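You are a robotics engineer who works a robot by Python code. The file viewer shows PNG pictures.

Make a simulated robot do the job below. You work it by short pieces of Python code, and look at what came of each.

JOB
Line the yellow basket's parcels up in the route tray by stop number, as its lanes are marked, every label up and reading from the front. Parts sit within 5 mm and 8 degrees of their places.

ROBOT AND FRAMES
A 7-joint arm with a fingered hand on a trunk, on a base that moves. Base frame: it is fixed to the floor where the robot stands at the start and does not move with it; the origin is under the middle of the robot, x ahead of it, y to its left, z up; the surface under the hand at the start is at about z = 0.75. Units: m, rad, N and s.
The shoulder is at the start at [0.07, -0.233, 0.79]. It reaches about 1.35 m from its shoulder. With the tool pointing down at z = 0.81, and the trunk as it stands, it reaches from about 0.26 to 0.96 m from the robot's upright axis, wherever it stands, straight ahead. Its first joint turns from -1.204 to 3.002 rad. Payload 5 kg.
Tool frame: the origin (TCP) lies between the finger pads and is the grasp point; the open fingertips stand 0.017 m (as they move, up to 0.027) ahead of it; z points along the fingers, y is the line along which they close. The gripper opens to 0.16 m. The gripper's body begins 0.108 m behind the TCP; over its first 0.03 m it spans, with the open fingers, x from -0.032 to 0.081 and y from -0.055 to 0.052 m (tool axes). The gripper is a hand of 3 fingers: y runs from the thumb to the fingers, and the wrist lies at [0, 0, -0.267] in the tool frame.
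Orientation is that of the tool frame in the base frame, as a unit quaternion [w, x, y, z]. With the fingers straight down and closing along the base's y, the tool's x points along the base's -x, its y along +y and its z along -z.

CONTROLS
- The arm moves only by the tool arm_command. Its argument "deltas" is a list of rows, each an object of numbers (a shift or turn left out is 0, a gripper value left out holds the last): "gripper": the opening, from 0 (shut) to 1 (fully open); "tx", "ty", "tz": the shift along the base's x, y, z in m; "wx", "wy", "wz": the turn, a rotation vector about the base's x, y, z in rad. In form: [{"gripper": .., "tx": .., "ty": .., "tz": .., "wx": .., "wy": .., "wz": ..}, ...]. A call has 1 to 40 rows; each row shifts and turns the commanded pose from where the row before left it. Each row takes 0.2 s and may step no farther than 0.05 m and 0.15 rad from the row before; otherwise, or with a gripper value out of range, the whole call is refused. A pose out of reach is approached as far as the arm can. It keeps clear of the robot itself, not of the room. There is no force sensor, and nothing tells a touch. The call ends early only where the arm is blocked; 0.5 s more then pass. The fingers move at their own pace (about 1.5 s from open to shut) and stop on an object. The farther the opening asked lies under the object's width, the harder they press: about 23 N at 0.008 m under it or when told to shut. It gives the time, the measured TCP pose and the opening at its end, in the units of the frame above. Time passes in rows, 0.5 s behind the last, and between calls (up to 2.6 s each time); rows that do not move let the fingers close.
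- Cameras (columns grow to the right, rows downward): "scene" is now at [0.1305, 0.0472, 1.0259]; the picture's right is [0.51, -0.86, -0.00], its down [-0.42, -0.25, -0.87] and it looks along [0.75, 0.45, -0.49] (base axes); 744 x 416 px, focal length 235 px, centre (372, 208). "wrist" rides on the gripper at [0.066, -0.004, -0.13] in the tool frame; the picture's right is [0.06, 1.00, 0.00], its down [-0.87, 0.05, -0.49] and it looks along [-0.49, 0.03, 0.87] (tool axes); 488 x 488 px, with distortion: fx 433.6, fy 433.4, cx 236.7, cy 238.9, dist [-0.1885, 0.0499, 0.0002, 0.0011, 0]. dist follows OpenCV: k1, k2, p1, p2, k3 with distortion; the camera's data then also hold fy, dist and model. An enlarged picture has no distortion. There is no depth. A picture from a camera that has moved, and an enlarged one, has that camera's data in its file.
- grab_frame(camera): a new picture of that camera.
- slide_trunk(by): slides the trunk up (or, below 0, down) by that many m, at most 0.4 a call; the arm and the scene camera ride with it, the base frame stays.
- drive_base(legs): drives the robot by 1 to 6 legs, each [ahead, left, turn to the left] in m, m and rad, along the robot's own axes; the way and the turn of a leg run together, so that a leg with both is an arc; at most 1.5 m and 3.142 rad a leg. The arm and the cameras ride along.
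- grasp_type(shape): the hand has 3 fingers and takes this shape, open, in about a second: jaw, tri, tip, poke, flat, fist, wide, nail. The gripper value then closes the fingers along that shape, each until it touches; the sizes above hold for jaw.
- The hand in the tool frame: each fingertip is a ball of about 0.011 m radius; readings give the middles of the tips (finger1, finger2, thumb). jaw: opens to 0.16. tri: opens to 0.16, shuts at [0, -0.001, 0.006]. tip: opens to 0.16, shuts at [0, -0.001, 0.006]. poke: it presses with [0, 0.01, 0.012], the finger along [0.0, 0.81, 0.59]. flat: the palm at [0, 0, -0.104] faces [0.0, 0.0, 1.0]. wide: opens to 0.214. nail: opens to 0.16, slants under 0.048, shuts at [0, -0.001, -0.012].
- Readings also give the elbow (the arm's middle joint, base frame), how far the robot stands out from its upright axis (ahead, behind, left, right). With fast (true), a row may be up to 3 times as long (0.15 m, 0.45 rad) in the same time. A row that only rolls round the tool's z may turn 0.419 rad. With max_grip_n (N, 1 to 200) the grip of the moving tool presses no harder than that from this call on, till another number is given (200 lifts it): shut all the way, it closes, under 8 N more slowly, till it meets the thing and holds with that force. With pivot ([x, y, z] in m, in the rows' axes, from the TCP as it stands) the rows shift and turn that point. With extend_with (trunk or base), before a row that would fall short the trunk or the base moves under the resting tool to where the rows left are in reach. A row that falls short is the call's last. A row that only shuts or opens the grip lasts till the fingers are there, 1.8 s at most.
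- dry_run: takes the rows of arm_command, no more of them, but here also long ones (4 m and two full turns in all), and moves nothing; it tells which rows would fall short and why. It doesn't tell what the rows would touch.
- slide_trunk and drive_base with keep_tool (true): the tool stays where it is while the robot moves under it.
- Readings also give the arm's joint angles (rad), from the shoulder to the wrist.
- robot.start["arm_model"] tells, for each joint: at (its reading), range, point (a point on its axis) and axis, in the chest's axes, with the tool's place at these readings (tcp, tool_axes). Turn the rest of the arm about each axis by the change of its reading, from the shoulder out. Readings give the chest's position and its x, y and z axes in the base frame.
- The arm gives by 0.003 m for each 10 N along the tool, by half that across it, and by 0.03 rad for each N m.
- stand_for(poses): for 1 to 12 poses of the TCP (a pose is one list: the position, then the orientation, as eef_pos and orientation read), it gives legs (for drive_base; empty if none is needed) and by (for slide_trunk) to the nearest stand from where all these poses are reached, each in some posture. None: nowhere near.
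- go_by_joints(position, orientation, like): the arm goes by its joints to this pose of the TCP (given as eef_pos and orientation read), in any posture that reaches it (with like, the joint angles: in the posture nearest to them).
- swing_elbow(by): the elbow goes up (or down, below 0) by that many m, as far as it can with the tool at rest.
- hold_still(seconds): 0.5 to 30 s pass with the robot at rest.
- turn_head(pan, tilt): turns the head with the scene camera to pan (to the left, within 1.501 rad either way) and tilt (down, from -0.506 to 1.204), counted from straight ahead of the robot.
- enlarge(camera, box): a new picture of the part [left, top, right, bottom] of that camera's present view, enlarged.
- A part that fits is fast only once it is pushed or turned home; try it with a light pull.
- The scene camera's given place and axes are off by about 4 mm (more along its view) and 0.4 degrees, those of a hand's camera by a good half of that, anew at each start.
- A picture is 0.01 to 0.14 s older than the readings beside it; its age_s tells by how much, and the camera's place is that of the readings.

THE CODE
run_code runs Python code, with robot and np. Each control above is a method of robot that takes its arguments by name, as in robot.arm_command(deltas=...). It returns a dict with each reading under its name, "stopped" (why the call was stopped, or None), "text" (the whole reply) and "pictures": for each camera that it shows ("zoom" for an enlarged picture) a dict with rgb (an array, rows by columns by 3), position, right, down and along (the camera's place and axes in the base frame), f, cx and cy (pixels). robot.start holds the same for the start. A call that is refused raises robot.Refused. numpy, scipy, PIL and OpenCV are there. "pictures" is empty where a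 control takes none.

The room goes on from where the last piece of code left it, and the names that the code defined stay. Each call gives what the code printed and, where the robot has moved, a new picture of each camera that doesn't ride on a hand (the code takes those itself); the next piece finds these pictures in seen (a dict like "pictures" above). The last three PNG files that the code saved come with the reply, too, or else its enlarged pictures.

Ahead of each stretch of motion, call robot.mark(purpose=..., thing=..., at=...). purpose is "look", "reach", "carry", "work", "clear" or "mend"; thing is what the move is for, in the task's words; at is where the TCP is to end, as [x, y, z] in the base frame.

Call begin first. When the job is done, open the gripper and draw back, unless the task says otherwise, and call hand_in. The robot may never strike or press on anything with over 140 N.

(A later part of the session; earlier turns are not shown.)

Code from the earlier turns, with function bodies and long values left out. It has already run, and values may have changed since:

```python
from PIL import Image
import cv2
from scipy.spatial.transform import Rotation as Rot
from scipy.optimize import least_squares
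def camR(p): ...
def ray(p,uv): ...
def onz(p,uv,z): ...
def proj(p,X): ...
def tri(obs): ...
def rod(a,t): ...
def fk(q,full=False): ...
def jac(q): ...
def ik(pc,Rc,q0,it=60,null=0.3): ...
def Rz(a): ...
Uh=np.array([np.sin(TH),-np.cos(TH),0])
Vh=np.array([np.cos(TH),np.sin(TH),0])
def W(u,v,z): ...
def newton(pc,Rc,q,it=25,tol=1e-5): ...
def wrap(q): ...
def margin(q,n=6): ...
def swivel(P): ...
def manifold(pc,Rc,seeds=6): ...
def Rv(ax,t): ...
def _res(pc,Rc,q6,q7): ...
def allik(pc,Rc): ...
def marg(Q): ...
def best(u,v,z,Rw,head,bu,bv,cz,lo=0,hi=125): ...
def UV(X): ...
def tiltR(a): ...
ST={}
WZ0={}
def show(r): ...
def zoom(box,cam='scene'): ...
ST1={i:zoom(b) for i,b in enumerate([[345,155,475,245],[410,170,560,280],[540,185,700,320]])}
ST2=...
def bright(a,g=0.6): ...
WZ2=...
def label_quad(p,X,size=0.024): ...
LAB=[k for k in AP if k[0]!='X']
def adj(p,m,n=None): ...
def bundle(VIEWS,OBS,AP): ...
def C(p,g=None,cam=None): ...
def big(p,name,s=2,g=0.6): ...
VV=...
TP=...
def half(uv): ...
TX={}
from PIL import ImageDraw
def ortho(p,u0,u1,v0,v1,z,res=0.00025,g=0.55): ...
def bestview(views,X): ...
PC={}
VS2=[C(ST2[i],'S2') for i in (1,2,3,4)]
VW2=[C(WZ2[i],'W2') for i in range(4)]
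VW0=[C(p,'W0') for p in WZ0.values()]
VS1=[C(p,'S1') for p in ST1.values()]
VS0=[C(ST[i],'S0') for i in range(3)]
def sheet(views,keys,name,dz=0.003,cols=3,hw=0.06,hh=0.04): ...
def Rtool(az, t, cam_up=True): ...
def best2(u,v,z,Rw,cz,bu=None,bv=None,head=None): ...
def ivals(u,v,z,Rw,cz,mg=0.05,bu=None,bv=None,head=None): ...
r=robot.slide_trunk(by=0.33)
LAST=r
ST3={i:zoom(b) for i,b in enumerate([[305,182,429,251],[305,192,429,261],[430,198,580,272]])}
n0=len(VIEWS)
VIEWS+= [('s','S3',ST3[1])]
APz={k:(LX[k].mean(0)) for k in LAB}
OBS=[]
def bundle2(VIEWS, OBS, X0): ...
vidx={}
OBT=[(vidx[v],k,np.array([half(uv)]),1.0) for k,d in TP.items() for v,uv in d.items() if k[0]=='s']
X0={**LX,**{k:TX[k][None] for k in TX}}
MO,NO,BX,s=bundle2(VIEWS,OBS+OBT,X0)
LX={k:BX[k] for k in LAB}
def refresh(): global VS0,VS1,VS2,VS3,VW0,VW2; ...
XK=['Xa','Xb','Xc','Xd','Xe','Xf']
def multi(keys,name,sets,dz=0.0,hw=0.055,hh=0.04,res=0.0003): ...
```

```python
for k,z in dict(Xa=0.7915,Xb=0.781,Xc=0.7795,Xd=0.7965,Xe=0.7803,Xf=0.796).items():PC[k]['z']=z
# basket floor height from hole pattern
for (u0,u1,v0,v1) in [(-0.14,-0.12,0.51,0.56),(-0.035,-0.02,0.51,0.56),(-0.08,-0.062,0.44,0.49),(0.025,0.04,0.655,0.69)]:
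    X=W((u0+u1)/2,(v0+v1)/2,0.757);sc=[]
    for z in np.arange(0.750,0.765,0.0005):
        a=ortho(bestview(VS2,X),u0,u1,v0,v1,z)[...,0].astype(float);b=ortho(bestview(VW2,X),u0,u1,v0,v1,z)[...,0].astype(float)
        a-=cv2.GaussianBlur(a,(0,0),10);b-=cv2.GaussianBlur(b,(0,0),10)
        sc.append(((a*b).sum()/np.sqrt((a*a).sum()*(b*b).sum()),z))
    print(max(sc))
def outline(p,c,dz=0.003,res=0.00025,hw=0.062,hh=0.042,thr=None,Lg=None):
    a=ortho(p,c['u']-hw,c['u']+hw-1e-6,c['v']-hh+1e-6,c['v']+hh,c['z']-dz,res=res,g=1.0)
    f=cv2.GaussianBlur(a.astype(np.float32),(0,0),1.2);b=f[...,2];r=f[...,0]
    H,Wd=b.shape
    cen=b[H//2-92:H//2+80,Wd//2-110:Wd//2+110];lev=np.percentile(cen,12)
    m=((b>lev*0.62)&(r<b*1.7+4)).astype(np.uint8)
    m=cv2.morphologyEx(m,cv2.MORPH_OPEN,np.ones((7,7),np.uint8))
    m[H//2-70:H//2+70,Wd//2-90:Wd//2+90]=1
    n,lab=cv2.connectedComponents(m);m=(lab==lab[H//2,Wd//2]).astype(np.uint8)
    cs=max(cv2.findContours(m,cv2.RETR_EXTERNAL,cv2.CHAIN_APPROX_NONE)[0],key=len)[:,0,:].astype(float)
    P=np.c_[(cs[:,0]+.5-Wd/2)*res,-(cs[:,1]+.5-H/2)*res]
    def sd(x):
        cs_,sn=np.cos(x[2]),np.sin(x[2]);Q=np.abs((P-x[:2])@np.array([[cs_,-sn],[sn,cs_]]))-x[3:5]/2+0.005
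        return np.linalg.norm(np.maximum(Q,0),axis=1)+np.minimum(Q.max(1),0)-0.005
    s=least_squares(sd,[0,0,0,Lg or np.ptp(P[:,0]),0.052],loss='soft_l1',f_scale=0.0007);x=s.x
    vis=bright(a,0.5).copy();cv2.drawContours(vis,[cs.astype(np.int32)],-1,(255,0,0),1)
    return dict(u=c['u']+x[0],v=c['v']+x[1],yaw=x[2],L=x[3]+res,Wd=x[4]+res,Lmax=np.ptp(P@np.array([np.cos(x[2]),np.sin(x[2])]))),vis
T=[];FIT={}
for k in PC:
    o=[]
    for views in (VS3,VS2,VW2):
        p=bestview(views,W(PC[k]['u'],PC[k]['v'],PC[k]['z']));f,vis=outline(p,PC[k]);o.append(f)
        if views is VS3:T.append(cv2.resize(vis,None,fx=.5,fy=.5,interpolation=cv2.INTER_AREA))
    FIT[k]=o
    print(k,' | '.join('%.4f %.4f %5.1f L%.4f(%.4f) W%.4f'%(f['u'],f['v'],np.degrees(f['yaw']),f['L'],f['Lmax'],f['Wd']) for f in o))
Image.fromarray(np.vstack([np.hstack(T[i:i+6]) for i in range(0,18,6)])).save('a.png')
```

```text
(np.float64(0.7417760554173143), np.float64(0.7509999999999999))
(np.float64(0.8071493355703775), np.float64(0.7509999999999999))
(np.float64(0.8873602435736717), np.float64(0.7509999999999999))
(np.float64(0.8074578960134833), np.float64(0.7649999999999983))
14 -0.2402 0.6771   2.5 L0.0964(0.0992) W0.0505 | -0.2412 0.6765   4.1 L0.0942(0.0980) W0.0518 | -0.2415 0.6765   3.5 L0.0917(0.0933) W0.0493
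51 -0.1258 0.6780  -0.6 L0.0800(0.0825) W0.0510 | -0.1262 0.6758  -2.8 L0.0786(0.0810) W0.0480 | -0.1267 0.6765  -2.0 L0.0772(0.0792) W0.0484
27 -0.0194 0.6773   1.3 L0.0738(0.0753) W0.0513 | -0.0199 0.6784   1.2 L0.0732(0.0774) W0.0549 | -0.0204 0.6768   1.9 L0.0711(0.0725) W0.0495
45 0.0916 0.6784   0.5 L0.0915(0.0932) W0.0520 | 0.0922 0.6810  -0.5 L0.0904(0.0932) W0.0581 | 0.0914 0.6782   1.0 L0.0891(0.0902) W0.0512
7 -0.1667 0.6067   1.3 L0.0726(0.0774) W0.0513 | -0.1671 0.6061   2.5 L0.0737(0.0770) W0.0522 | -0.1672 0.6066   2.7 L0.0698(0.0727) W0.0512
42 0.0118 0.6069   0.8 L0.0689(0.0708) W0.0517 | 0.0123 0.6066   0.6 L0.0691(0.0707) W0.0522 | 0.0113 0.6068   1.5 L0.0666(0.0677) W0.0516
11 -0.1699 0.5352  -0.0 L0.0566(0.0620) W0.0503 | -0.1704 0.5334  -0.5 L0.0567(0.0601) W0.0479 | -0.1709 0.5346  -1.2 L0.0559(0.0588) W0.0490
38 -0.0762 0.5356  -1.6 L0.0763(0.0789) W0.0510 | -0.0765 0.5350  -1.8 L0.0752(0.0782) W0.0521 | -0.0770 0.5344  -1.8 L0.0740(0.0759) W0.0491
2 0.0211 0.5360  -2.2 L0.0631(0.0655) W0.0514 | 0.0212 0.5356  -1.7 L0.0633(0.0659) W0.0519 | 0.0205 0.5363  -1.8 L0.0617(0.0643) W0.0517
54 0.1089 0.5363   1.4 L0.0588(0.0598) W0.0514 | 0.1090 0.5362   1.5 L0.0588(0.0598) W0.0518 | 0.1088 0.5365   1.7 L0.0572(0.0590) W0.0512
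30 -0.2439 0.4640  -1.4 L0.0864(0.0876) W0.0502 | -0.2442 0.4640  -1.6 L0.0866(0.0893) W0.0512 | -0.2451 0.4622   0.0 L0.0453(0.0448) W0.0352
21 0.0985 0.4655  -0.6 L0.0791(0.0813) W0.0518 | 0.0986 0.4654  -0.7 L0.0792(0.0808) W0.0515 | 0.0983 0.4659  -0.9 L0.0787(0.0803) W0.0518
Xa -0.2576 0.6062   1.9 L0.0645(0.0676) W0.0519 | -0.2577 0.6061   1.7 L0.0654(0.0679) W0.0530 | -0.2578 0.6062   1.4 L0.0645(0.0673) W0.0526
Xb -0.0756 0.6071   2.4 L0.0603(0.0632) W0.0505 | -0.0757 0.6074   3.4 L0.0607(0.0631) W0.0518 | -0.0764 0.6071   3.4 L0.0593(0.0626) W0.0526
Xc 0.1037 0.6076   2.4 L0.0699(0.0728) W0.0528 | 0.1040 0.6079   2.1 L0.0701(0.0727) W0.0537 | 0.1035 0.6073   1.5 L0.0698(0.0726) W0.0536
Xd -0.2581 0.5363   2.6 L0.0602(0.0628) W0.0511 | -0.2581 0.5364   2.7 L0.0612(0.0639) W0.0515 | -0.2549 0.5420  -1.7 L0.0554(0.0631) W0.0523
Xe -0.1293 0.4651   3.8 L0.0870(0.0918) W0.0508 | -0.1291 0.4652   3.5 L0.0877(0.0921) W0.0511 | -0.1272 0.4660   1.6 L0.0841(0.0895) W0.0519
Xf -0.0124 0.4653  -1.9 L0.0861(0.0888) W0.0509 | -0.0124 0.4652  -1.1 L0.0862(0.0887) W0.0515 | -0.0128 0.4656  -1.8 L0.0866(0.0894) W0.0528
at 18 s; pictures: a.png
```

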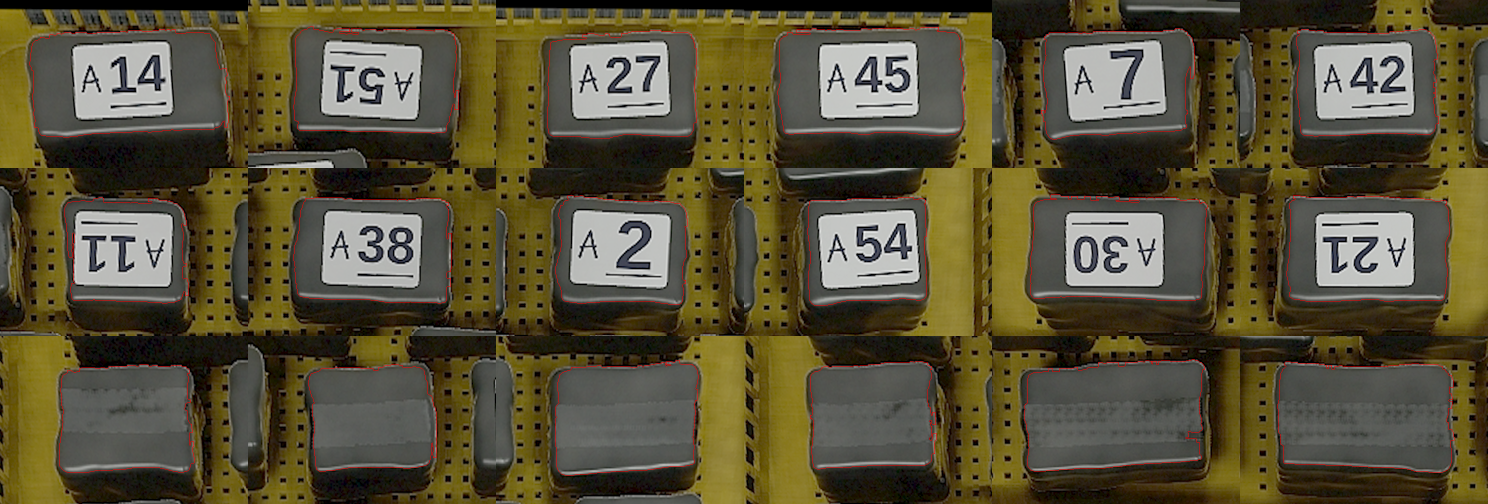

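```python
Lm={'14':96,'51':82,'27':76,'45':94,'7':74,'42':72,'11':60,'38':78,'2':66,'54':62,'30':90,'21':82,'Xa':68,'Xb':62,'Xc':72,'Xd':64,'Xe':90,'Xf':88}
for k in PC:
    o=FIT[k][:2] if k in('30','Xd','Xe') else FIT[k]
    PC[k].update(u=float(np.median([f['u'] for f in o])),v=float(np.median([f['v'] for f in o]))-0.0008,yaw=float(np.median([f['yaw'] for f in o])),L=Lm[k]/1000)
    if k in LAB:
        L=UV(LX[k]);d=(L[1]-L[0]+L[2]-L[3])/2;PC[k]['lyaw']=float(np.arctan2(d[1],d[0]));PC[k]['lc']=L.mean(0)[:2]
    print(k,{a:np.round(b,4) for a,b in PC[k].items()})
G7=np.linspace(-np.pi,np.pi,240,endpoint=False);G6=np.linspace(-2.1,2.1,141)
def chest(r):return np.array(r['chest position']),np.array(r['chest axes']).T
CP,CR=chest(LAST);U_,_,Vt=np.linalg.svd(CR);CR=U_@Vt
def iks(X,Rw):
    Q,E,sw=allik(CR.T@(X-CP),CR.T@Rw);return Q,E@CR.T+CP,sw
def ik_sw(X,Rw,s):
    Q,E,sw=iks(X,Rw);m=marg(Q);ok=m>-0.05
    if not ok.any():return None
    i=np.nonzero(ok)[0];k=i[np.abs(sw[i]-s).argmin()];return Q[k],sw[k],m[k]
for u,v in [(-0.13,0.465),(0.1,0.68),(0.3,0.43),(0.68,0.59)]:
    for s in (55,75,90):
        a=ik_sw(W(u,v,0.78),Rtool(0,0),s);print(u,v,'%.0f'%a[1],np.round(a[0],2),'%.2f'%a[2])
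def quat(R):q=Rot.from_matrix(R).as_quat();return [float(q[3]),float(q[0]),float(q[1]),float(q[2])]
def Rq(q):return Rot.from_quat([q[1],q[2],q[3],q[0]]).as_matrix()
d=W(-0.13,0.465,0.95)-np.array(LAST['eef_pos']);wv=Rot.from_matrix(Rtool(90,0)@Rq(LAST['orientation']).T).as_rotvec();print(wv)
print(robot.dry_run(deltas=[dict(tx=d[0],ty=d[1],tz=d[2],wx=wv[0],wy=wv[1],wz=wv[2])]))
```

```text
14 {'u': np.float64(-0.2412), 'v': np.float64(0.6757), 'z': np.float64(0.7942), 'yaw': np.float64(0.0606), 'L': np.float64(0.096), 'lyaw': np.float64(0.0487), 'lc': array([-0.2428,  0.6763])}
51 {'u': np.float64(-0.1262), 'v': np.float64(0.6757), 'z': np.float64(0.7803), 'yaw': np.float64(-0.0357), 'L': np.float64(0.082), 'lyaw': np.float64(-0.0668), 'lc': array([-0.1274,  0.6764])}
27 {'u': np.float64(-0.0199), 'v': np.float64(0.6765), 'z': np.float64(0.7882), 'yaw': np.float64(0.0223), 'L': np.float64(0.076), 'lyaw': np.float64(0.0429), 'lc': array([-0.0204,  0.678 ])}
45 {'u': np.float64(0.0916), 'v': np.float64(0.6776), 'z': np.float64(0.7902), 'yaw': np.float64(0.0091), 'L': np.float64(0.094), 'lyaw': np.float64(0.0296), 'lc': array([0.0901, 0.6773])}
7 {'u': np.float64(-0.1671), 'v': np.float64(0.6058), 'z': np.float64(0.7981), 'yaw': np.float64(0.0433), 'L': np.float64(0.074), 'lyaw': np.float64(0.085), 'lc': array([-0.1672,  0.606 ])}
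42 {'u': np.float64(0.0118), 'v': np.float64(0.606), 'z': np.float64(0.7861), 'yaw': np.float64(0.0135), 'L': np.float64(0.072), 'lyaw': np.float64(0.0444), 'lc': array([0.0104, 0.6065])}
11 {'u': np.float64(-0.1704), 'v': np.float64(0.5338), 'z': np.float64(0.7862), 'yaw': np.float64(-0.0083), 'L': np.float64(0.06), 'lyaw': np.float64(-0.0293), 'lc': array([-0.1717,  0.5349])}
38 {'u': np.float64(-0.0765), 'v': np.float64(0.5342), 'z': np.float64(0.784), 'yaw': np.float64(-0.0312), 'L': np.float64(0.078), 'lyaw': np.float64(-0.0454), 'lc': array([-0.0769,  0.5345])}
2 {'u': np.float64(0.0211), 'v': np.float64(0.5352), 'z': np.float64(0.7902), 'yaw': np.float64(-0.0311), 'L': np.float64(0.066), 'lyaw': np.float64(-0.0536), 'lc': array([0.02  , 0.5356])}
54 {'u': np.float64(0.1089), 'v': np.float64(0.5355), 'z': np.float64(0.794), 'yaw': np.float64(0.0269), 'L': np.float64(0.062), 'lyaw': np.float64(0.0635), 'lc': array([0.1092, 0.5354])}
30 {'u': np.float64(-0.244), 'v': np.float64(0.4632), 'z': np.float64(0.8001), 'yaw': np.float64(-0.0265), 'L': np.float64(0.09), 'lyaw': np.float64(-0.0004), 'lc': array([-0.2451,  0.4622])}
21 {'u': np.float64(0.0985), 'v': np.float64(0.4647), 'z': np.float64(0.796), 'yaw': np.float64(-0.0117), 'L': np.float64(0.082), 'lyaw': np.float64(0.0093), 'lc': array([0.0964, 0.464 ])}
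Xa {'u': np.float64(-0.2577), 'v': np.float64(0.6054), 'z': np.float64(0.7915), 'yaw': np.float64(0.0297), 'L': np.float64(0.068)}
Xb {'u': np.float64(-0.0757), 'v': np.float64(0.6063), 'z': np.float64(0.781), 'yaw': np.float64(0.0592), 'L': np.float64(0.062)}
Xc {'u': np.float64(0.1037), 'v': np.float64(0.6068), 'z': np.float64(0.7795), 'yaw': np.float64(0.0361), 'L': np.float64(0.072)}
Xd {'u': np.float64(-0.2581), 'v': np.float64(0.5355), 'z': np.float64(0.7965), 'yaw': np.float64(0.0455), 'L': np.float64(0.064)}
Xe {'u': np.float64(-0.1292), 'v': np.float64(0.4644), 'z': np.float64(0.7803), 'yaw': np.float64(0.0637), 'L': np.float64(0.09)}
Xf {'u': np.float64(-0.0124), 'v': np.float64(0.4645), 'z': np.float64(0.796), 'yaw': np.float64(-0.0309), 'L': np.float64(0.088)}
-0.13 0.465 56 [ 1.47 -0.09 -2.38  1.8  -0.8  -0.27  0.18] 0.18
-0.13 0.465 75 [ 1.3   0.05 -2.14  1.77 -1.05 -0.38  0.05] 0.42
-0.13 0.465 91 [ 1.12  0.14 -1.91  1.75 -1.25 -0.51 -0.04] 0.21
0.1 0.68 54 [ 1.48  0.3  -2.33  1.55 -0.79 -0.08 -0.39] 0.24
0.1 0.68 75 [ 1.28  0.43 -1.96  1.52 -1.05 -0.24 -0.56] 0.42
0.1 0.68 91 [ 1.1   0.47 -1.66  1.49 -1.23 -0.39 -0.68] 0.24
0.3 0.43 56 [ 1.37  0.86 -2.3   2.03 -0.79 -0.48 -0.63] 0.27
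0.3 0.43 74 [ 1.02  0.98 -1.8   2.01 -1.04 -0.56 -0.73] 0.43
0.3 0.43 90 [ 0.64  0.98 -1.29  1.99 -1.26 -0.65 -0.81] 0.21
0.68 0.59 54 [ 1.35  1.07 -2.13  1.33 -0.81  0.06 -1.34] 0.43
0.68 0.59 74 [ 0.95  1.12 -1.48  1.28 -1.04 -0.12 -1.52] 0.43
0.68 0.59 90 [ 0.65  1.07 -0.96  1.25 -1.21 -0.3  -1.65] 0.26
[-0.0052  0.0062 -2.3869]
{'stopped': None, 'text': 'would fall short: row 1 (row 1: joint 5, 7 at its end (1 is at the shoulder); short by 0.638 m and 1.798 rad; another posture of the arm reaches the last pose; with extend_with the robot looks for a place from which the rows are in reach)\nfingertips at the last pose, as now bent (base frame): [[0.318, 0.361, 0.946], [0.296, 0.34, 0.946], [0.181, 0.482, 0.948]]', 'would fall short': 'row 1 (row 1: joint 5, 7 at its end (1 is at the shoulder); short by 0.638 m and 1.798 rad; another posture of the arm reaches the last pose; with extend_with the robot looks for a place from which the rows are in reach)', 'fingertips at the last pose, as now bent (base frame)': [[0.318, 0.361, 0.946], [0.296, 0.34, 0.946], [0.181, 0.482, 0.948]], 'pictures': {}}
at 18 s; pictures: scene
```

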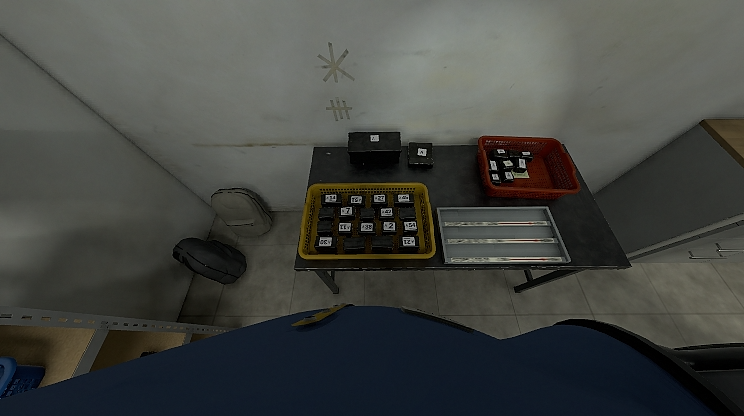

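```python
def iv(X,Rw,mg=0.06):
    Q,E,sw=iks(X,Rw)
    if len(Q)==0:return 'none'
    m=marg(Q);s=np.sort(sw[(m>mg)&(sw<230)])
    if len(s)==0:return '-'
    br=np.nonzero(np.diff(s)>7)[0];st=np.r_[0,br+1];en=np.r_[br,len(s)-1]
    return ','.join('%d-%d'%(s[a],s[b]) for a,b in zip(st,en))
for u,v in [(0.36,0.43),(0.36,0.51),(0.5,0.43),(0.62,0.43),(0.62,0.51)]:
    for az in (90,-90,0,180,20,200,35,215):
        print(u,v,az,' | '.join('%d: %s'%(t,iv(W(u,v,0.8),Rtool(az,t))) for t in (30,45,55,65,72,80)))
```

```text
0.36 0.43 90 30: 35-190 | 45: 19-177 | 55: 8-168 | 65: 5-164 | 72: 11-162 | 80: 16-159
0.36 0.43 -90 30: 46-71 | 45: 43-57 | 55: 40-45 | 65: - | 72: - | 80: -
0.36 0.43 0 30: 51-58,99-157 | 45: - | 55: - | 65: - | 72: - | 80: -
0.36 0.43 180 30: 42-110 | 45: 39-107 | 55: 33-104 | 65: 28-100 | 72: 21-95 | 80: 13-85
0.36 0.43 20 30: 51-58,76-157 | 45: 57-129,200-213 | 55: 200-215 | 65: 199-219 | 72: 202-221 | 80: 202-223
0.36 0.43 200 30: 43-100 | 45: 40-94 | 55: 37-89 | 65: 31-80 | 72: 27-70 | 80: 20-51
0.36 0.43 35 30: 48-62,85-136,188-209 | 45: 38-118,174-215 | 55: 41-100,176-217 | 65: 180-221 | 72: 183-227 | 80: 187-229
0.36 0.43 215 30: 44-91 | 45: 40-85 | 55: 37-76 | 65: 34-64 | 72: 31-49 | 80: 19-38
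0.36 0.51 90 30: 41-199 | 45: 29-192 | 55: 20-188 | 65: 15-183 | 72: 21-181 | 80: 28-180
0.36 0.51 -90 30: 44-70 | 45: 40-53 | 55: - | 65: - | 72: - | 80: -
0.36 0.51 0 30: 48-60,110-157 | 45: - | 55: - | 65: - | 72: - | 80: -
0.36 0.51 180 30: 43-111 | 45: 39-111 | 55: 33-108 | 65: 28-100 | 72: 22-94 | 80: 13-83
0.36 0.51 20 30: 48-65,90-163 | 45: 67-138,197-209 | 55: 83-101,194-210 | 65: 194-211 | 72: 196-216 | 80: 199-215
0.36 0.51 200 30: 43-101 | 45: 39-95 | 55: 36-87 | 65: 31-75 | 72: 27-60 | 80: 27-54
0.36 0.51 35 30: 46-73,105-143,194-207 | 45: 51-124,172-209 | 55: 42-117,171-215 | 65: 53-76,172-217 | 72: 174-217 | 80: 178-220
0.36 0.51 215 30: 44-92 | 45: 39-84 | 55: 37-71 | 65: 33-52 | 72: 21-35 | 80: 26-43
0.5 0.43 90 30: 36-163,213-215 | 45: 18-183 | 55: 10-185 | 65: 3-182 | 72: 2-180 | 80: 8-178
0.5 0.43 -90 30: 42-68 | 45: 38-50 | 55: - | 65: - | 72: - | 80: -
0.5 0.43 0 30: 46-64,90-164 | 45: 71-136,202-206 | 55: 197-208 | 65: 197-210 | 72: 199-212 | 80: 199-213
0.5 0.43 180 30: 43-101 | 45: 36-97 | 55: 30-89 | 65: 21-77 | 72: 8-65 | 80: 26-54
0.5 0.43 20 30: 47-77,111-137,188-206 | 45: 47-117,164-206 | 55: 31-112,165-207 | 65: 40-80,167-208 | 72: 169-212 | 80: 173-211
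0.5 0.43 200 30: 43-91 | 45: 37-82 | 55: 32-70 | 65: 27-48 | 72: 15-39 | 80: 19-39
0.5 0.43 35 30: 44-202 | 45: 42-65,79-201 | 55: 31-82,119-202 | 65: 31-78,128-202 | 72: 31-47,135-205 | 80: 140-207
0.5 0.43 215 30: 42-84 | 45: 37-72 | 55: 32-56 | 65: 25-26 | 72: 15-27 | 80: 17-26
0.62 0.43 90 30: 39-156,203-229 | 45: 23-172,222-229 | 55: 10-177 | 65: 1-178 | 72: 1-178 | 80: 1-177
0.62 0.43 -90 30: 41-63 | 45: 34-41 | 55: - | 65: - | 72: - | 80: -
0.62 0.43 0 30: 43-78,112-152,199-219 | 45: 43-48,71-131,181-209 | 55: 49-124,176-210 | 65: 55-100,174-210 | 72: 176-211 | 80: 179-213
0.62 0.43 180 30: 39-95 | 45: 32-83 | 55: 24-68 | 65: 17-40 | 72: 18-47 | 80: 23-47
0.62 0.43 20 30: 42-214 | 45: 39-206 | 55: 38-82,116-204 | 65: 22-87,129-204 | 72: 24-80,134-204 | 80: 33-47,139-203
0.62 0.43 200 30: 39-83 | 45: 32-63 | 55: 26-35 | 65: 14-32 | 72: 15-29 | 80: -
0.62 0.43 35 30: 42-211 | 45: 35-199 | 55: 20-196 | 65: 30-54,73-195 | 72: 27-61,87-194 | 80: 25-42,97-193
0.62 0.43 215 30: 39-76 | 45: 32-53 | 55: - | 65: 12-20 | 72: 13-15 | 80: none
0.62 0.51 90 30: 40-170,214-229 | 45: 29-191 | 55: 19-194 | 65: 9-194 | 72: 1-192 | 80: 4-190
0.62 0.51 -90 30: 37-61 | 45: - | 55: - | 65: - | 72: - | 80: none
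0.62 0.51 0 30: 43-81,118-154,200-225 | 45: 42-54,84-135,183-214 | 55: 62-130,179-212 | 65: 61-110,178-212 | 72: 72-87,179-214 | 80: 179-217
0.62 0.51 180 30: 39-96 | 45: 30-82 | 55: 22-57 | 65: 18-50 | 72: 24-49 | 80: 37-44
0.62 0.51 20 30: 43-220 | 45: 42-212 | 55: 39-45,64-83,118-208 | 65: 30-90,131-207 | 72: 26-92,136-210 | 80: 27-74,142-209
0.62 0.51 200 30: 37-83 | 45: 30-55 | 55: 13-34 | 65: 18-32 | 72: - | 80: none
0.62 0.51 35 30: 44-219 | 45: 39-209 | 55: 37-205 | 65: 32-49,71-204 | 72: 30-61,89-202 | 80: 29-61,102-204
0.62 0.51 215 30: 37-75 | 45: 29-36 | 55: 14-24 | 65: 15-17 | 72: none | 80: none
at 18 s; pictures: none, as the robot has not moved
```

```python
def upd(r):
    global LAST,CP,CR
    LAST=r;CP,CR=chest(r);U_,_,Vt=np.linalg.svd(CR);CR=U_@Vt
    X=np.array(r['eef_pos']);R=Rq(r['orientation']);q=np.array(r['joint angles'])
    p,Rt,P,A=fk(q,True)
    print('stop',r['stopped'],'| uvz',UV(X)[0],'w',r['grip_width'],'q',q,'sw %.0f'%swivel(P),'t',r['clock'])
    ex=[k for k in r if k not in ('stopped','text','clock','eef_pos','orientation','grip_width','shape','fingertips','joint angles','elbow','trunk travel left (down, up)','robot x, y, heading','stands out','chest position','chest axes','head pan, tilt','pictures')]
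    for k in ex:print('   ',k,':',r[k])
    return r
def RT(az,t,yaw=0):return Rz(yaw)@Rtool(az,t)
c=PC['Xe'];Rg=RT(0,-20,c['yaw']);Xp=W(c['u']+0.03,c['v'],0.93)
a=ik_sw(Xp,Rg,68);print(a)
q0=np.array(LAST['joint angles'])
for s in np.linspace(0,1,9):
    p,R,P,A=fk(q0+(a[0]-q0)*s,True);print(UV(CR@p+CP)[0],UV(CR@P[3]+CP)[0],R[:,2])
robot.mark(purpose='reach',thing='label-down parcel, front row, second from left',at=W(c['u'],c['v'],0.777).tolist())
r=upd(robot.go_by_joints(position=Xp.tolist(),orientation=quat(Rg),like=a[0].tolist()))
CMD=[Xp.copy(),Rg.copy(),1.0]
print(np.array(r['eef_pos'])-Xp,Rot.from_matrix(Rq(r['orientation'])@Rg.T).as_rotvec())
```

```text
(array([ 1.5176,  0.345 , -2.1501,  2.1163, -0.7019, -0.3181, -0.1309]), np.float64(67.88181766967645), np.float64(0.39696973367040167))
[-0.0378  0.4786  1.7987] [0.2712 0.1561 2.0623] [ 0.0051  0.0029 -1.    ]
[-0.0099  0.5639  1.6942] [0.2901 0.2487 2.0291] [ 0.     -0.0662 -0.9978]
[0.0055 0.6268 1.5762] [0.3083 0.3336 1.9797] [ 0.003  -0.0952 -0.9955]
[0.0084 0.6636 1.4501] [0.3256 0.4079 1.9158] [ 0.0074 -0.0838 -0.9965]
[-0.0004  0.6724  1.3223] [0.3419 0.4694 1.8396] [ 0.0067 -0.0359 -0.9993]
[-0.0188  0.6533  1.2004] [0.357  0.5159 1.7539] [-0.0019  0.0409 -0.9992]
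[-0.0437  0.609   1.0913] [0.3709 0.5461 1.6614] [-0.017   0.1367 -0.9905]
[-0.0716  0.5444  1.0005] [0.3834 0.5592 1.5653] [-0.0331  0.2395 -0.9703]
[-0.0986  0.4656  0.9309] [0.3945 0.5547 1.4688] [-0.0432  0.3369 -0.9405]
stop None | uvz [-0.0992  0.4643  0.9302] w 0.16 q [ 1.492  0.356 -2.115  2.119 -0.744 -0.328 -0.126] sw 70 t 25.0
[ 0.     -0.      0.0002] [-0.0054  0.0006 -0.0049]
at 25 s; pictures: scene
```

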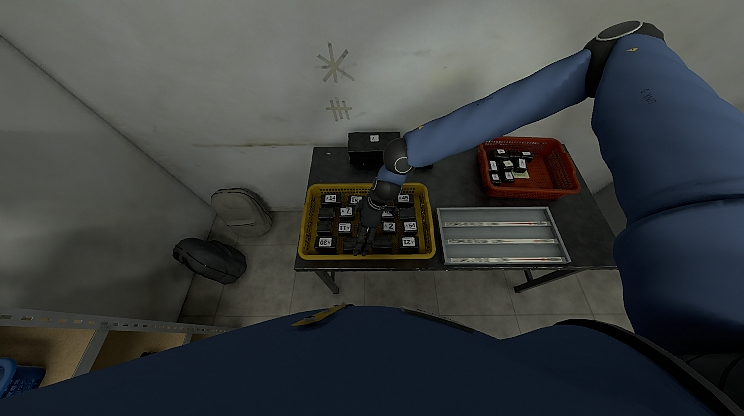

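```python
def wgrab():return robot.grab_frame(camera='wrist')['pictures']['wrist']
def tips(r=None):
    r=r or LAST;return np.array(r['eef_pos'])+np.array(r['fingertips'])@Rq(r['orientation']).T
def overlay(p,name,s=2,g=0.55,boxes=True,extra=None,tip=True):
    a=bright(p['rgb'],g);a=cv2.resize(a,None,fx=s,fy=s,interpolation=cv2.INTER_CUBIC)
    def P_(X):return ((proj(p,X)+.5)*s-.5)
    def line(A,B,col):
        X=np.linspace(A,B,8)
        if ((X-p['position'])@np.array(p['along'])).min()<0.03:return
        c=(X-p['position'])@camR(p)
        if p.get('dist') is not None and (np.hypot(c[:,0],c[:,1])/c[:,2]).max()>1.1:return
        cv2.polylines(a,[(P_(X)*16).astype(np.int32)],False,col,1,cv2.LINE_AA,4)
    if boxes:
        for k,c in PC.items():
            if c.get('held'):continue
            e=np.cos(c['yaw'])*Uh+np.sin(c['yaw'])*Vh;f=np.cross([0,0,1],e);o=W(c['u'],c['v'],c['z']-0.003)
            Q=[o+e*i*c['L']/2+f*j*0.027 for i,j in[(-1,-1),(1,-1),(1,1),(-1,1)]]
            for i in range(4):line(Q[i],Q[(i+1)%4],(255,60,60))
    for A,B in (extra or []):line(A,B,(0,255,0))
    if tip:
        for X in tips():
            d=X-p['position'];d/=np.linalg.norm(d);e=np.cross(d,[0.3,0.2,1]);e/=np.linalg.norm(e);f=np.cross(d,e)
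            th=np.linspace(0,2*np.pi,25);cv2.polylines(a,[(P_(X+0.011*(np.outer(np.cos(th),e)+np.outer(np.sin(th),f)))*16).astype(np.int32)],False,(0,255,255),1,cv2.LINE_AA,4)
    Image.fromarray(a).save(name)
w=wgrab();W4=w;overlay(C(w,cam='w'),'a.png')
z=zoom([320,175,444,265]);overlay(C(z),'b.png',boxes=False,g=0.45)
```

```text
at 25 s; pictures: a.png, b.png
```

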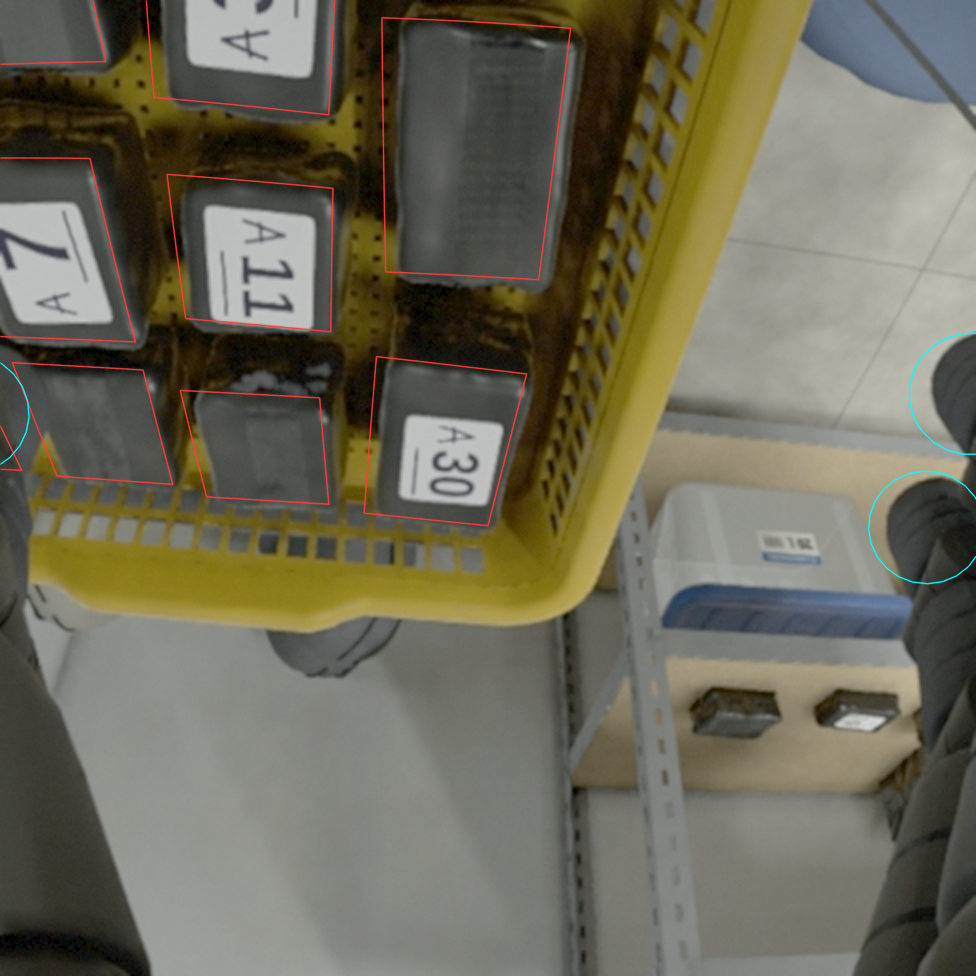

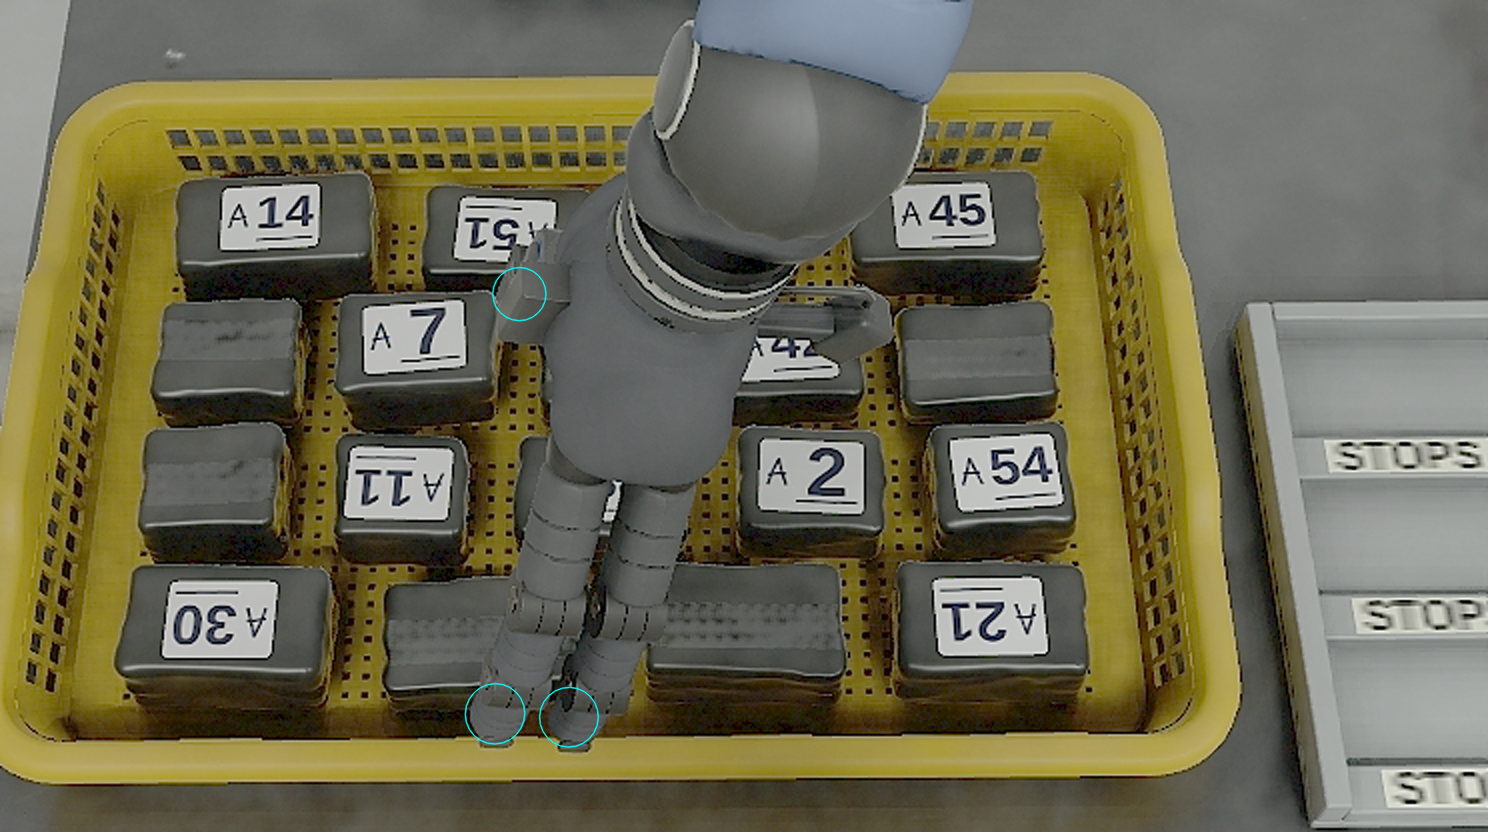

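```python
def add_view(cam,g,p,keys=None,tol=25):
    vi=len(VIEWS);VIEWS.append((cam,g,p));pc=adj(p,MO[cam],NO.get(g));f=[]
    for k in (keys or LAB):
        q=label_quad(pc,LX[k].mean(0))
        if q is not None:
            e=q-proj(pc,LX[k])
            if np.abs(e-e.mean(0)).max()<6 and np.abs(e).max()<tol:OBS.append((vi,k,q));f.append((k,np.round(e.mean(0),1).tolist()))
    print(g,f)
WZ4={i:zoom(b,'wrist') for i,b in enumerate([[0,40,200,240],[140,130,320,310],[150,0,330,180]])}
add_view('w','W4',WZ4[0],tol=40);add_view('w','W4',WZ4[1],tol=40)
Z4=zoom([305,192,429,261]);add_view('s','S4',Z4,['14','45','11','2','54','30','21','7'])
def rebundle():
    global MO,NO,BX,LX
    MO,NO,BX,s=bundle2(VIEWS,OBS+OBT,{**X0,**BX})
    print(MO);print({k:np.round(v*1000,1).tolist() for k,v in NO.items()});print('rms',np.sqrt((s.fun**2).mean()),np.abs(s.fun).max())
    old=LX;LX={k:BX[k] for k in LAB}
    print('shift',np.mean([UV(LX[k]-old[k]).mean(0) for k in LAB],0))
    return old
old=rebundle()
overlay(C(W4,'W4'),'a.png')
```

```text
W4 [('11', [14.0, 7.9])]
W4 [('30', [13.1, 8.5])]
S4 [('14', [0.5, 0.4]), ('45', [0.5, 0.4]), ('11', [0.6, 0.3]), ('2', [0.6, 0.3]), ('54', [0.5, 0.3]), ('30', [0.6, -0.1]), ('21', [0.5, 0.2]), ('7', [0.6, 0.4])]
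{'s': array([-0.0022, -0.0036,  0.0106,  0.    , -0.0103,  0.0051]), 'w': array([-0.0025, -0.0016, -0.0009,  0.0022,  0.0001, -0.0001])}
{'S0': [0.3, -0.5, 0.1, -0.3, 0.1, -0.2], 'S1': [-0.5, 0.3, 0.2, 0.4, 0.6, -0.1], 'S2': [-0.2, -0.1, -0.1, -0.0, 0.2, 0.1], 'S3': [0.0, 0.0, -0.0, 0.1, -0.0, 0.1], 'S4': [-0.1, 0.0, -0.0, 0.1, -0.1, 0.2], 'W0': [0.1, -0.3, 0.1, -0.1, 0.2, -0.5], 'W2': [-0.1, 0.4, -0.1, 0.5, -0.4, 0.2], 'W4': [0.2, 0.1, -0.1, 0.0, -0.8, 0.2]}
rms 0.36160214797273016 2.057341363083897
shift [ 0.0001 -0.0022  0.0011]
at 25 s; pictures: a.png
```

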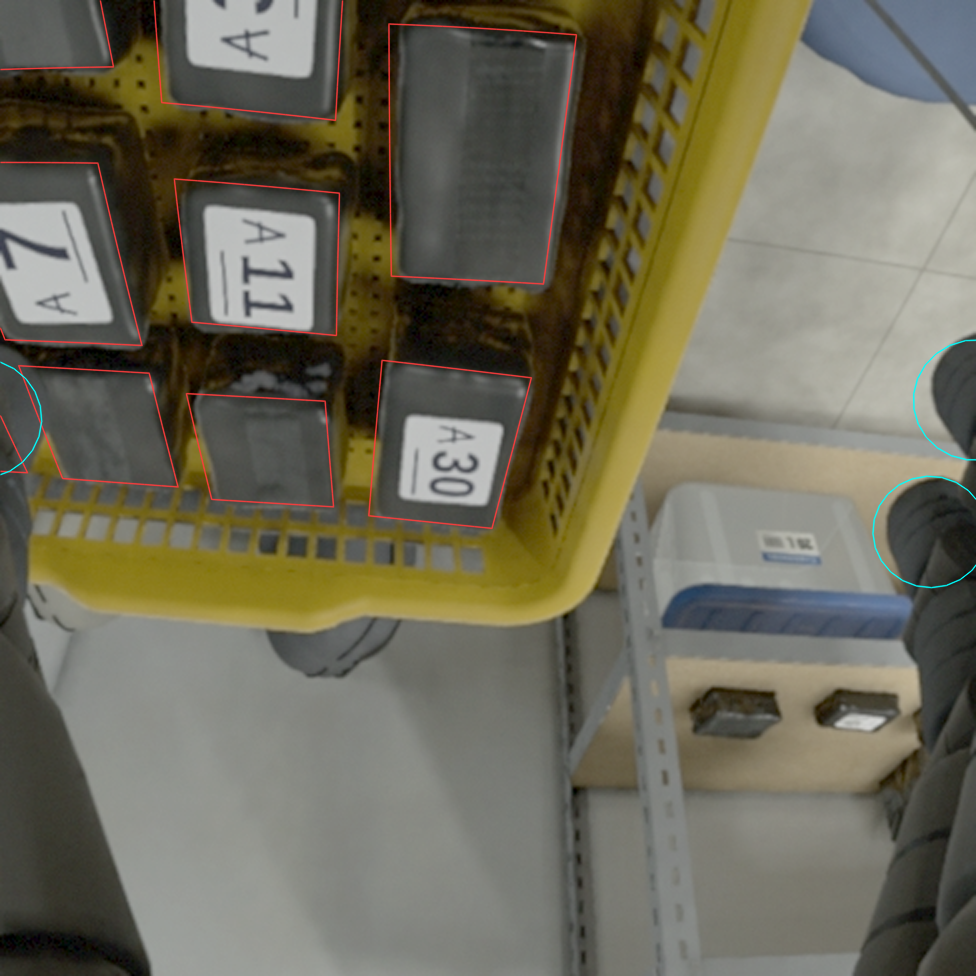

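```python
def shiftPC(old):
    d=np.mean([UV(LX[k]-old[k]).mean(0) for k in LAB],0)
    for k in PC:PC[k]['u']+=d[0];PC[k]['v']+=d[1];PC[k]['z']+=d[2]
shiftPC(old);refresh()
def retray():
    for k,d in TP.items():TX[k]=tri([(C(VV[v][2],VV[v][1]),half(uv)) for v,uv in d.items()])[0]
retray()
for k in ['s1Lf','s1Lb','s3Lf','s3Lb','s1Rf','s3Rb','floorBR','floor3R','floor2R','wallBLi','wallFLi','wallBRi','baseFL']:print(k,UV(TX[k]))
def slerp(A,B,s,via=None):
    rv=Rot.from_matrix(B@A.T).as_rotvec();return Rot.from_rotvec(rv*s).as_matrix()@A
def wp(X=None,R=None,g=None,b=0.0,v=0.22,w=0.7):return dict(X=X,R=R,g=g,b=b,v=v,w=w)
def plan(wps,acc=0.5):
    Xs=[CMD[0]];Rs=[CMD[1]]
    for w in wps:Xs.append(Xs[-1] if w['X'] is None else np.array(w['X'],float));Rs.append(Rs[-1] if w['R'] is None else w['R'])
    n=len(wps);N=80;S=np.linspace(0,n,n*N+1);idx=np.minimum(S.astype(int),n-1);fr=S-idx
    P=np.array([Xs[i]+(Xs[i+1]-Xs[i])*f for i,f in zip(idx,fr)]);stop=np.zeros(len(S),bool)
    for i in range(1,n):
        b=wps[i-1]['b'];l0=np.linalg.norm(Xs[i]-Xs[i-1]);l1=np.linalg.norm(Xs[i+1]-Xs[i])
        if b<0:stop[i*N]=True
        if b<=0 or l0<1e-6 or l1<1e-6:continue
        k0=int(min(b/l0,0.5)*N);k1=int(min(b/l1,0.5)*N)
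        if k0<1 or k1<1:continue
        A,B,Cc=P[i*N-k0].copy(),Xs[i],P[i*N+k1].copy()
        t=np.r_[np.linspace(0,.5,k0,endpoint=False),np.linspace(.5,1,k1+1)][:,None]
        P[i*N-k0:i*N+k1+1]=(1-t)**2*A+2*t*(1-t)*B+t*t*Cc
    ang=[np.linalg.norm(Rot.from_matrix(Rs[i+1]@Rs[i].T).as_rotvec()) for i in range(n)]
    ds=np.linalg.norm(np.diff(P,axis=0),axis=1);da=np.array([ang[i]/N for i in idx[:-1]])
    dl=np.maximum(np.maximum(ds,da*0.25),1e-7)
    vm=dl/np.maximum(np.maximum(ds/np.array([wps[i]['v'] for i in idx[:-1]]),da/np.array([wps[i]['w'] for i in idx[:-1]])),1e-7)
    v=np.r_[0,np.minimum(vm[:-1],vm[1:]),0];v[stop]=0
    for i in range(1,len(v)):v[i]=min(v[i],np.sqrt(v[i-1]**2+2*acc*dl[i-1]))
    for i in range(len(v)-2,-1,-1):v[i]=min(v[i],np.sqrt(v[i+1]**2+2*acc*dl[i]))
    T=np.r_[0,np.cumsum(2*dl/np.maximum(v[:-1]+v[1:],1e-4))]
    m=max(1,int(np.ceil(T[-1]/0.2)));ts=np.linspace(0,T[-1],m+1)[1:];ss=np.interp(ts,T,S)
    rows=[];poses=[];X,R,g=CMD;gi=-1
    for s in ss:
        i=min(int(s-1e-9),n-1);Xn=np.array([np.interp(s,S,P[:,j]) for j in range(3)]);Rn=slerp(Rs[i],Rs[i+1],s-i)
        d=Xn-X;rv=Rot.from_matrix(Rn@R.T).as_rotvec()
        row=dict(tx=float(d[0]),ty=float(d[1]),tz=float(d[2]),wx=float(rv[0]),wy=float(rv[1]),wz=float(rv[2]))
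        for j in range(gi+1,i+1):
            if wps[j]['g'] is not None:g=wps[j]['g'];row['gripper']=float(g)
        gi=i;rows.append(row);poses.append((Xn,Rn,g));X,R=Xn,Rn
    return rows,poses
def dry(rows):
    if len(rows)>40:
        out=[]
        for i in range(0,len(rows),2):
            a=rows[i];b=rows[i+1] if i+1<len(rows) else dict(tx=0,ty=0,tz=0,wx=0,wy=0,wz=0)
            rv=(Rot.from_rotvec([b['wx'],b['wy'],b['wz']])*Rot.from_rotvec([a['wx'],a['wy'],a['wz']])).as_rotvec()
            out.append(dict(tx=a['tx']+b['tx'],ty=a['ty']+b['ty'],tz=a['tz']+b['tz'],wx=float(rv[0]),wy=float(rv[1]),wz=float(rv[2])))
        rows=out
    r=robot.dry_run(deltas=rows);return r.get('would fall short')
def err():
    e=UV(np.array(LAST['eef_pos'])-CMD[0])[0];a=UV(Rot.from_matrix(Rq(LAST['orientation'])@CMD[1].T).as_rotvec())[0]
    print('   err mm',np.round(e*1000,1),'mrad',np.round(a*1000,1));return e,a
def run(wps,check=True,extra=None,**kw):
    global CMD
    rows,poses=plan(wps)
    if check:
        d=dry(rows)
        if d and not str(d).startswith(('no','None')):raise RuntimeError('dry run: '+str(d))
    if extra:rows=rows+extra;poses=poses+[(poses[-1][0],poses[-1][1],e.get('gripper',poses[-1][2])) for e in extra]
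    for i in range(0,len(rows),40):
        r=upd(robot.arm_command(deltas=rows[i:i+40],**kw));CMD=list(poses[min(i+39,len(rows)-1)])
        if r['stopped']:print(r['text']);raise RuntimeError('stopped')
    err();return r
c=PC['Xe'];print(c)
rows,poses=plan([wp(W(c['u']+0.012,c['v'],0.85),g=0.39)]);print(len(rows),robot.dry_run(deltas=rows))
```

```text
s1Lf [[0.2655 0.3824 0.7727]]
s1Lb [[0.2653 0.3991 0.773 ]]
s3Lf [[0.2647 0.542  0.7731]]
s3Lb [[0.2649 0.5589 0.7728]]
s1Rf [[0.7077 0.3841 0.7721]]
s3Rb [[0.7066 0.5615 0.7721]]
floorBR [[0.7214 0.621  0.7602]]
floor3R [[0.7246 0.5431 0.7588]]
floor2R [[0.7247 0.4629 0.7591]]
wallBLi [[0.2486 0.62   0.7814]]
wallFLi [[0.2459 0.3787 0.7839]]
wallBRi [[0.7197 0.6211 0.7827]]
baseFL [[0.2379 0.3797 0.7518]]
{'u': np.float64(-0.12912500224691367), 'v': np.float64(0.462179806271284), 'z': np.float64(0.7814280520752414), 'yaw': 0.0636684050802583, 'L': 0.09}
5 {'stopped': None, 'text': 'every row is in reach\nfingertips at the last pose, as now bent (base frame): [[0.201, 0.329, 0.839], [0.181, 0.349, 0.849], [0.314, 0.473, 0.845]]', 'every row is in reach': '', 'fingertips at the last pose, as now bent (base frame)': [[0.201, 0.329, 0.839], [0.181, 0.349, 0.849], [0.314, 0.473, 0.845]], 'pictures': {}}
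at 25 s; pictures: scene
```

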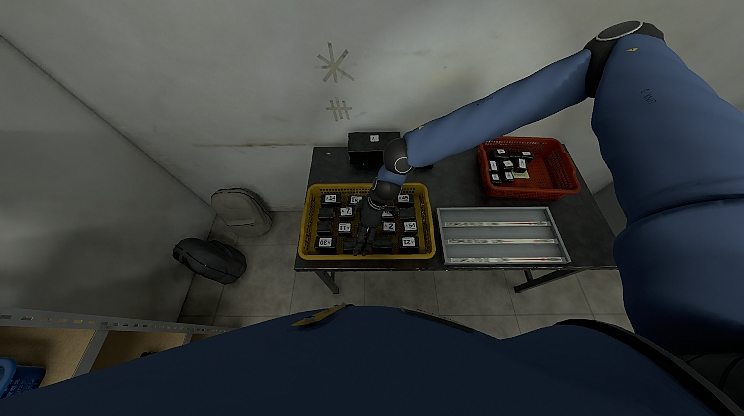

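```python
r=run([wp(W(c['u']+0.014,c['v'],0.855),g=0.39,v=0.08)]);print(r['fingertips'])
w=wgrab();W5=w;overlay(C(w,cam='w'),'a.png')
z=zoom([305,192,429,261]);overlay(C(z),'b.png',boxes=False,g=0.45)
```

```text
stop None | uvz [-0.1146  0.4617  0.8558] w 0.0722 q [ 1.384  0.321 -2.152  2.012 -0.67  -0.375 -0.225] sw 71 t 26.7
    joints allow a turn about the tool's z of : [3.491, -2.967]
   err mm [ 0.5 -0.5  0.8] mrad [ 1.5  3.9 -4.8]
[[0.0155, 0.0421, 0.006], [-0.0147, 0.0432, 0.0064], [-0.0005, -0.0516, 0.0042]]
at 27 s; pictures: scene, a.png, b.png
```

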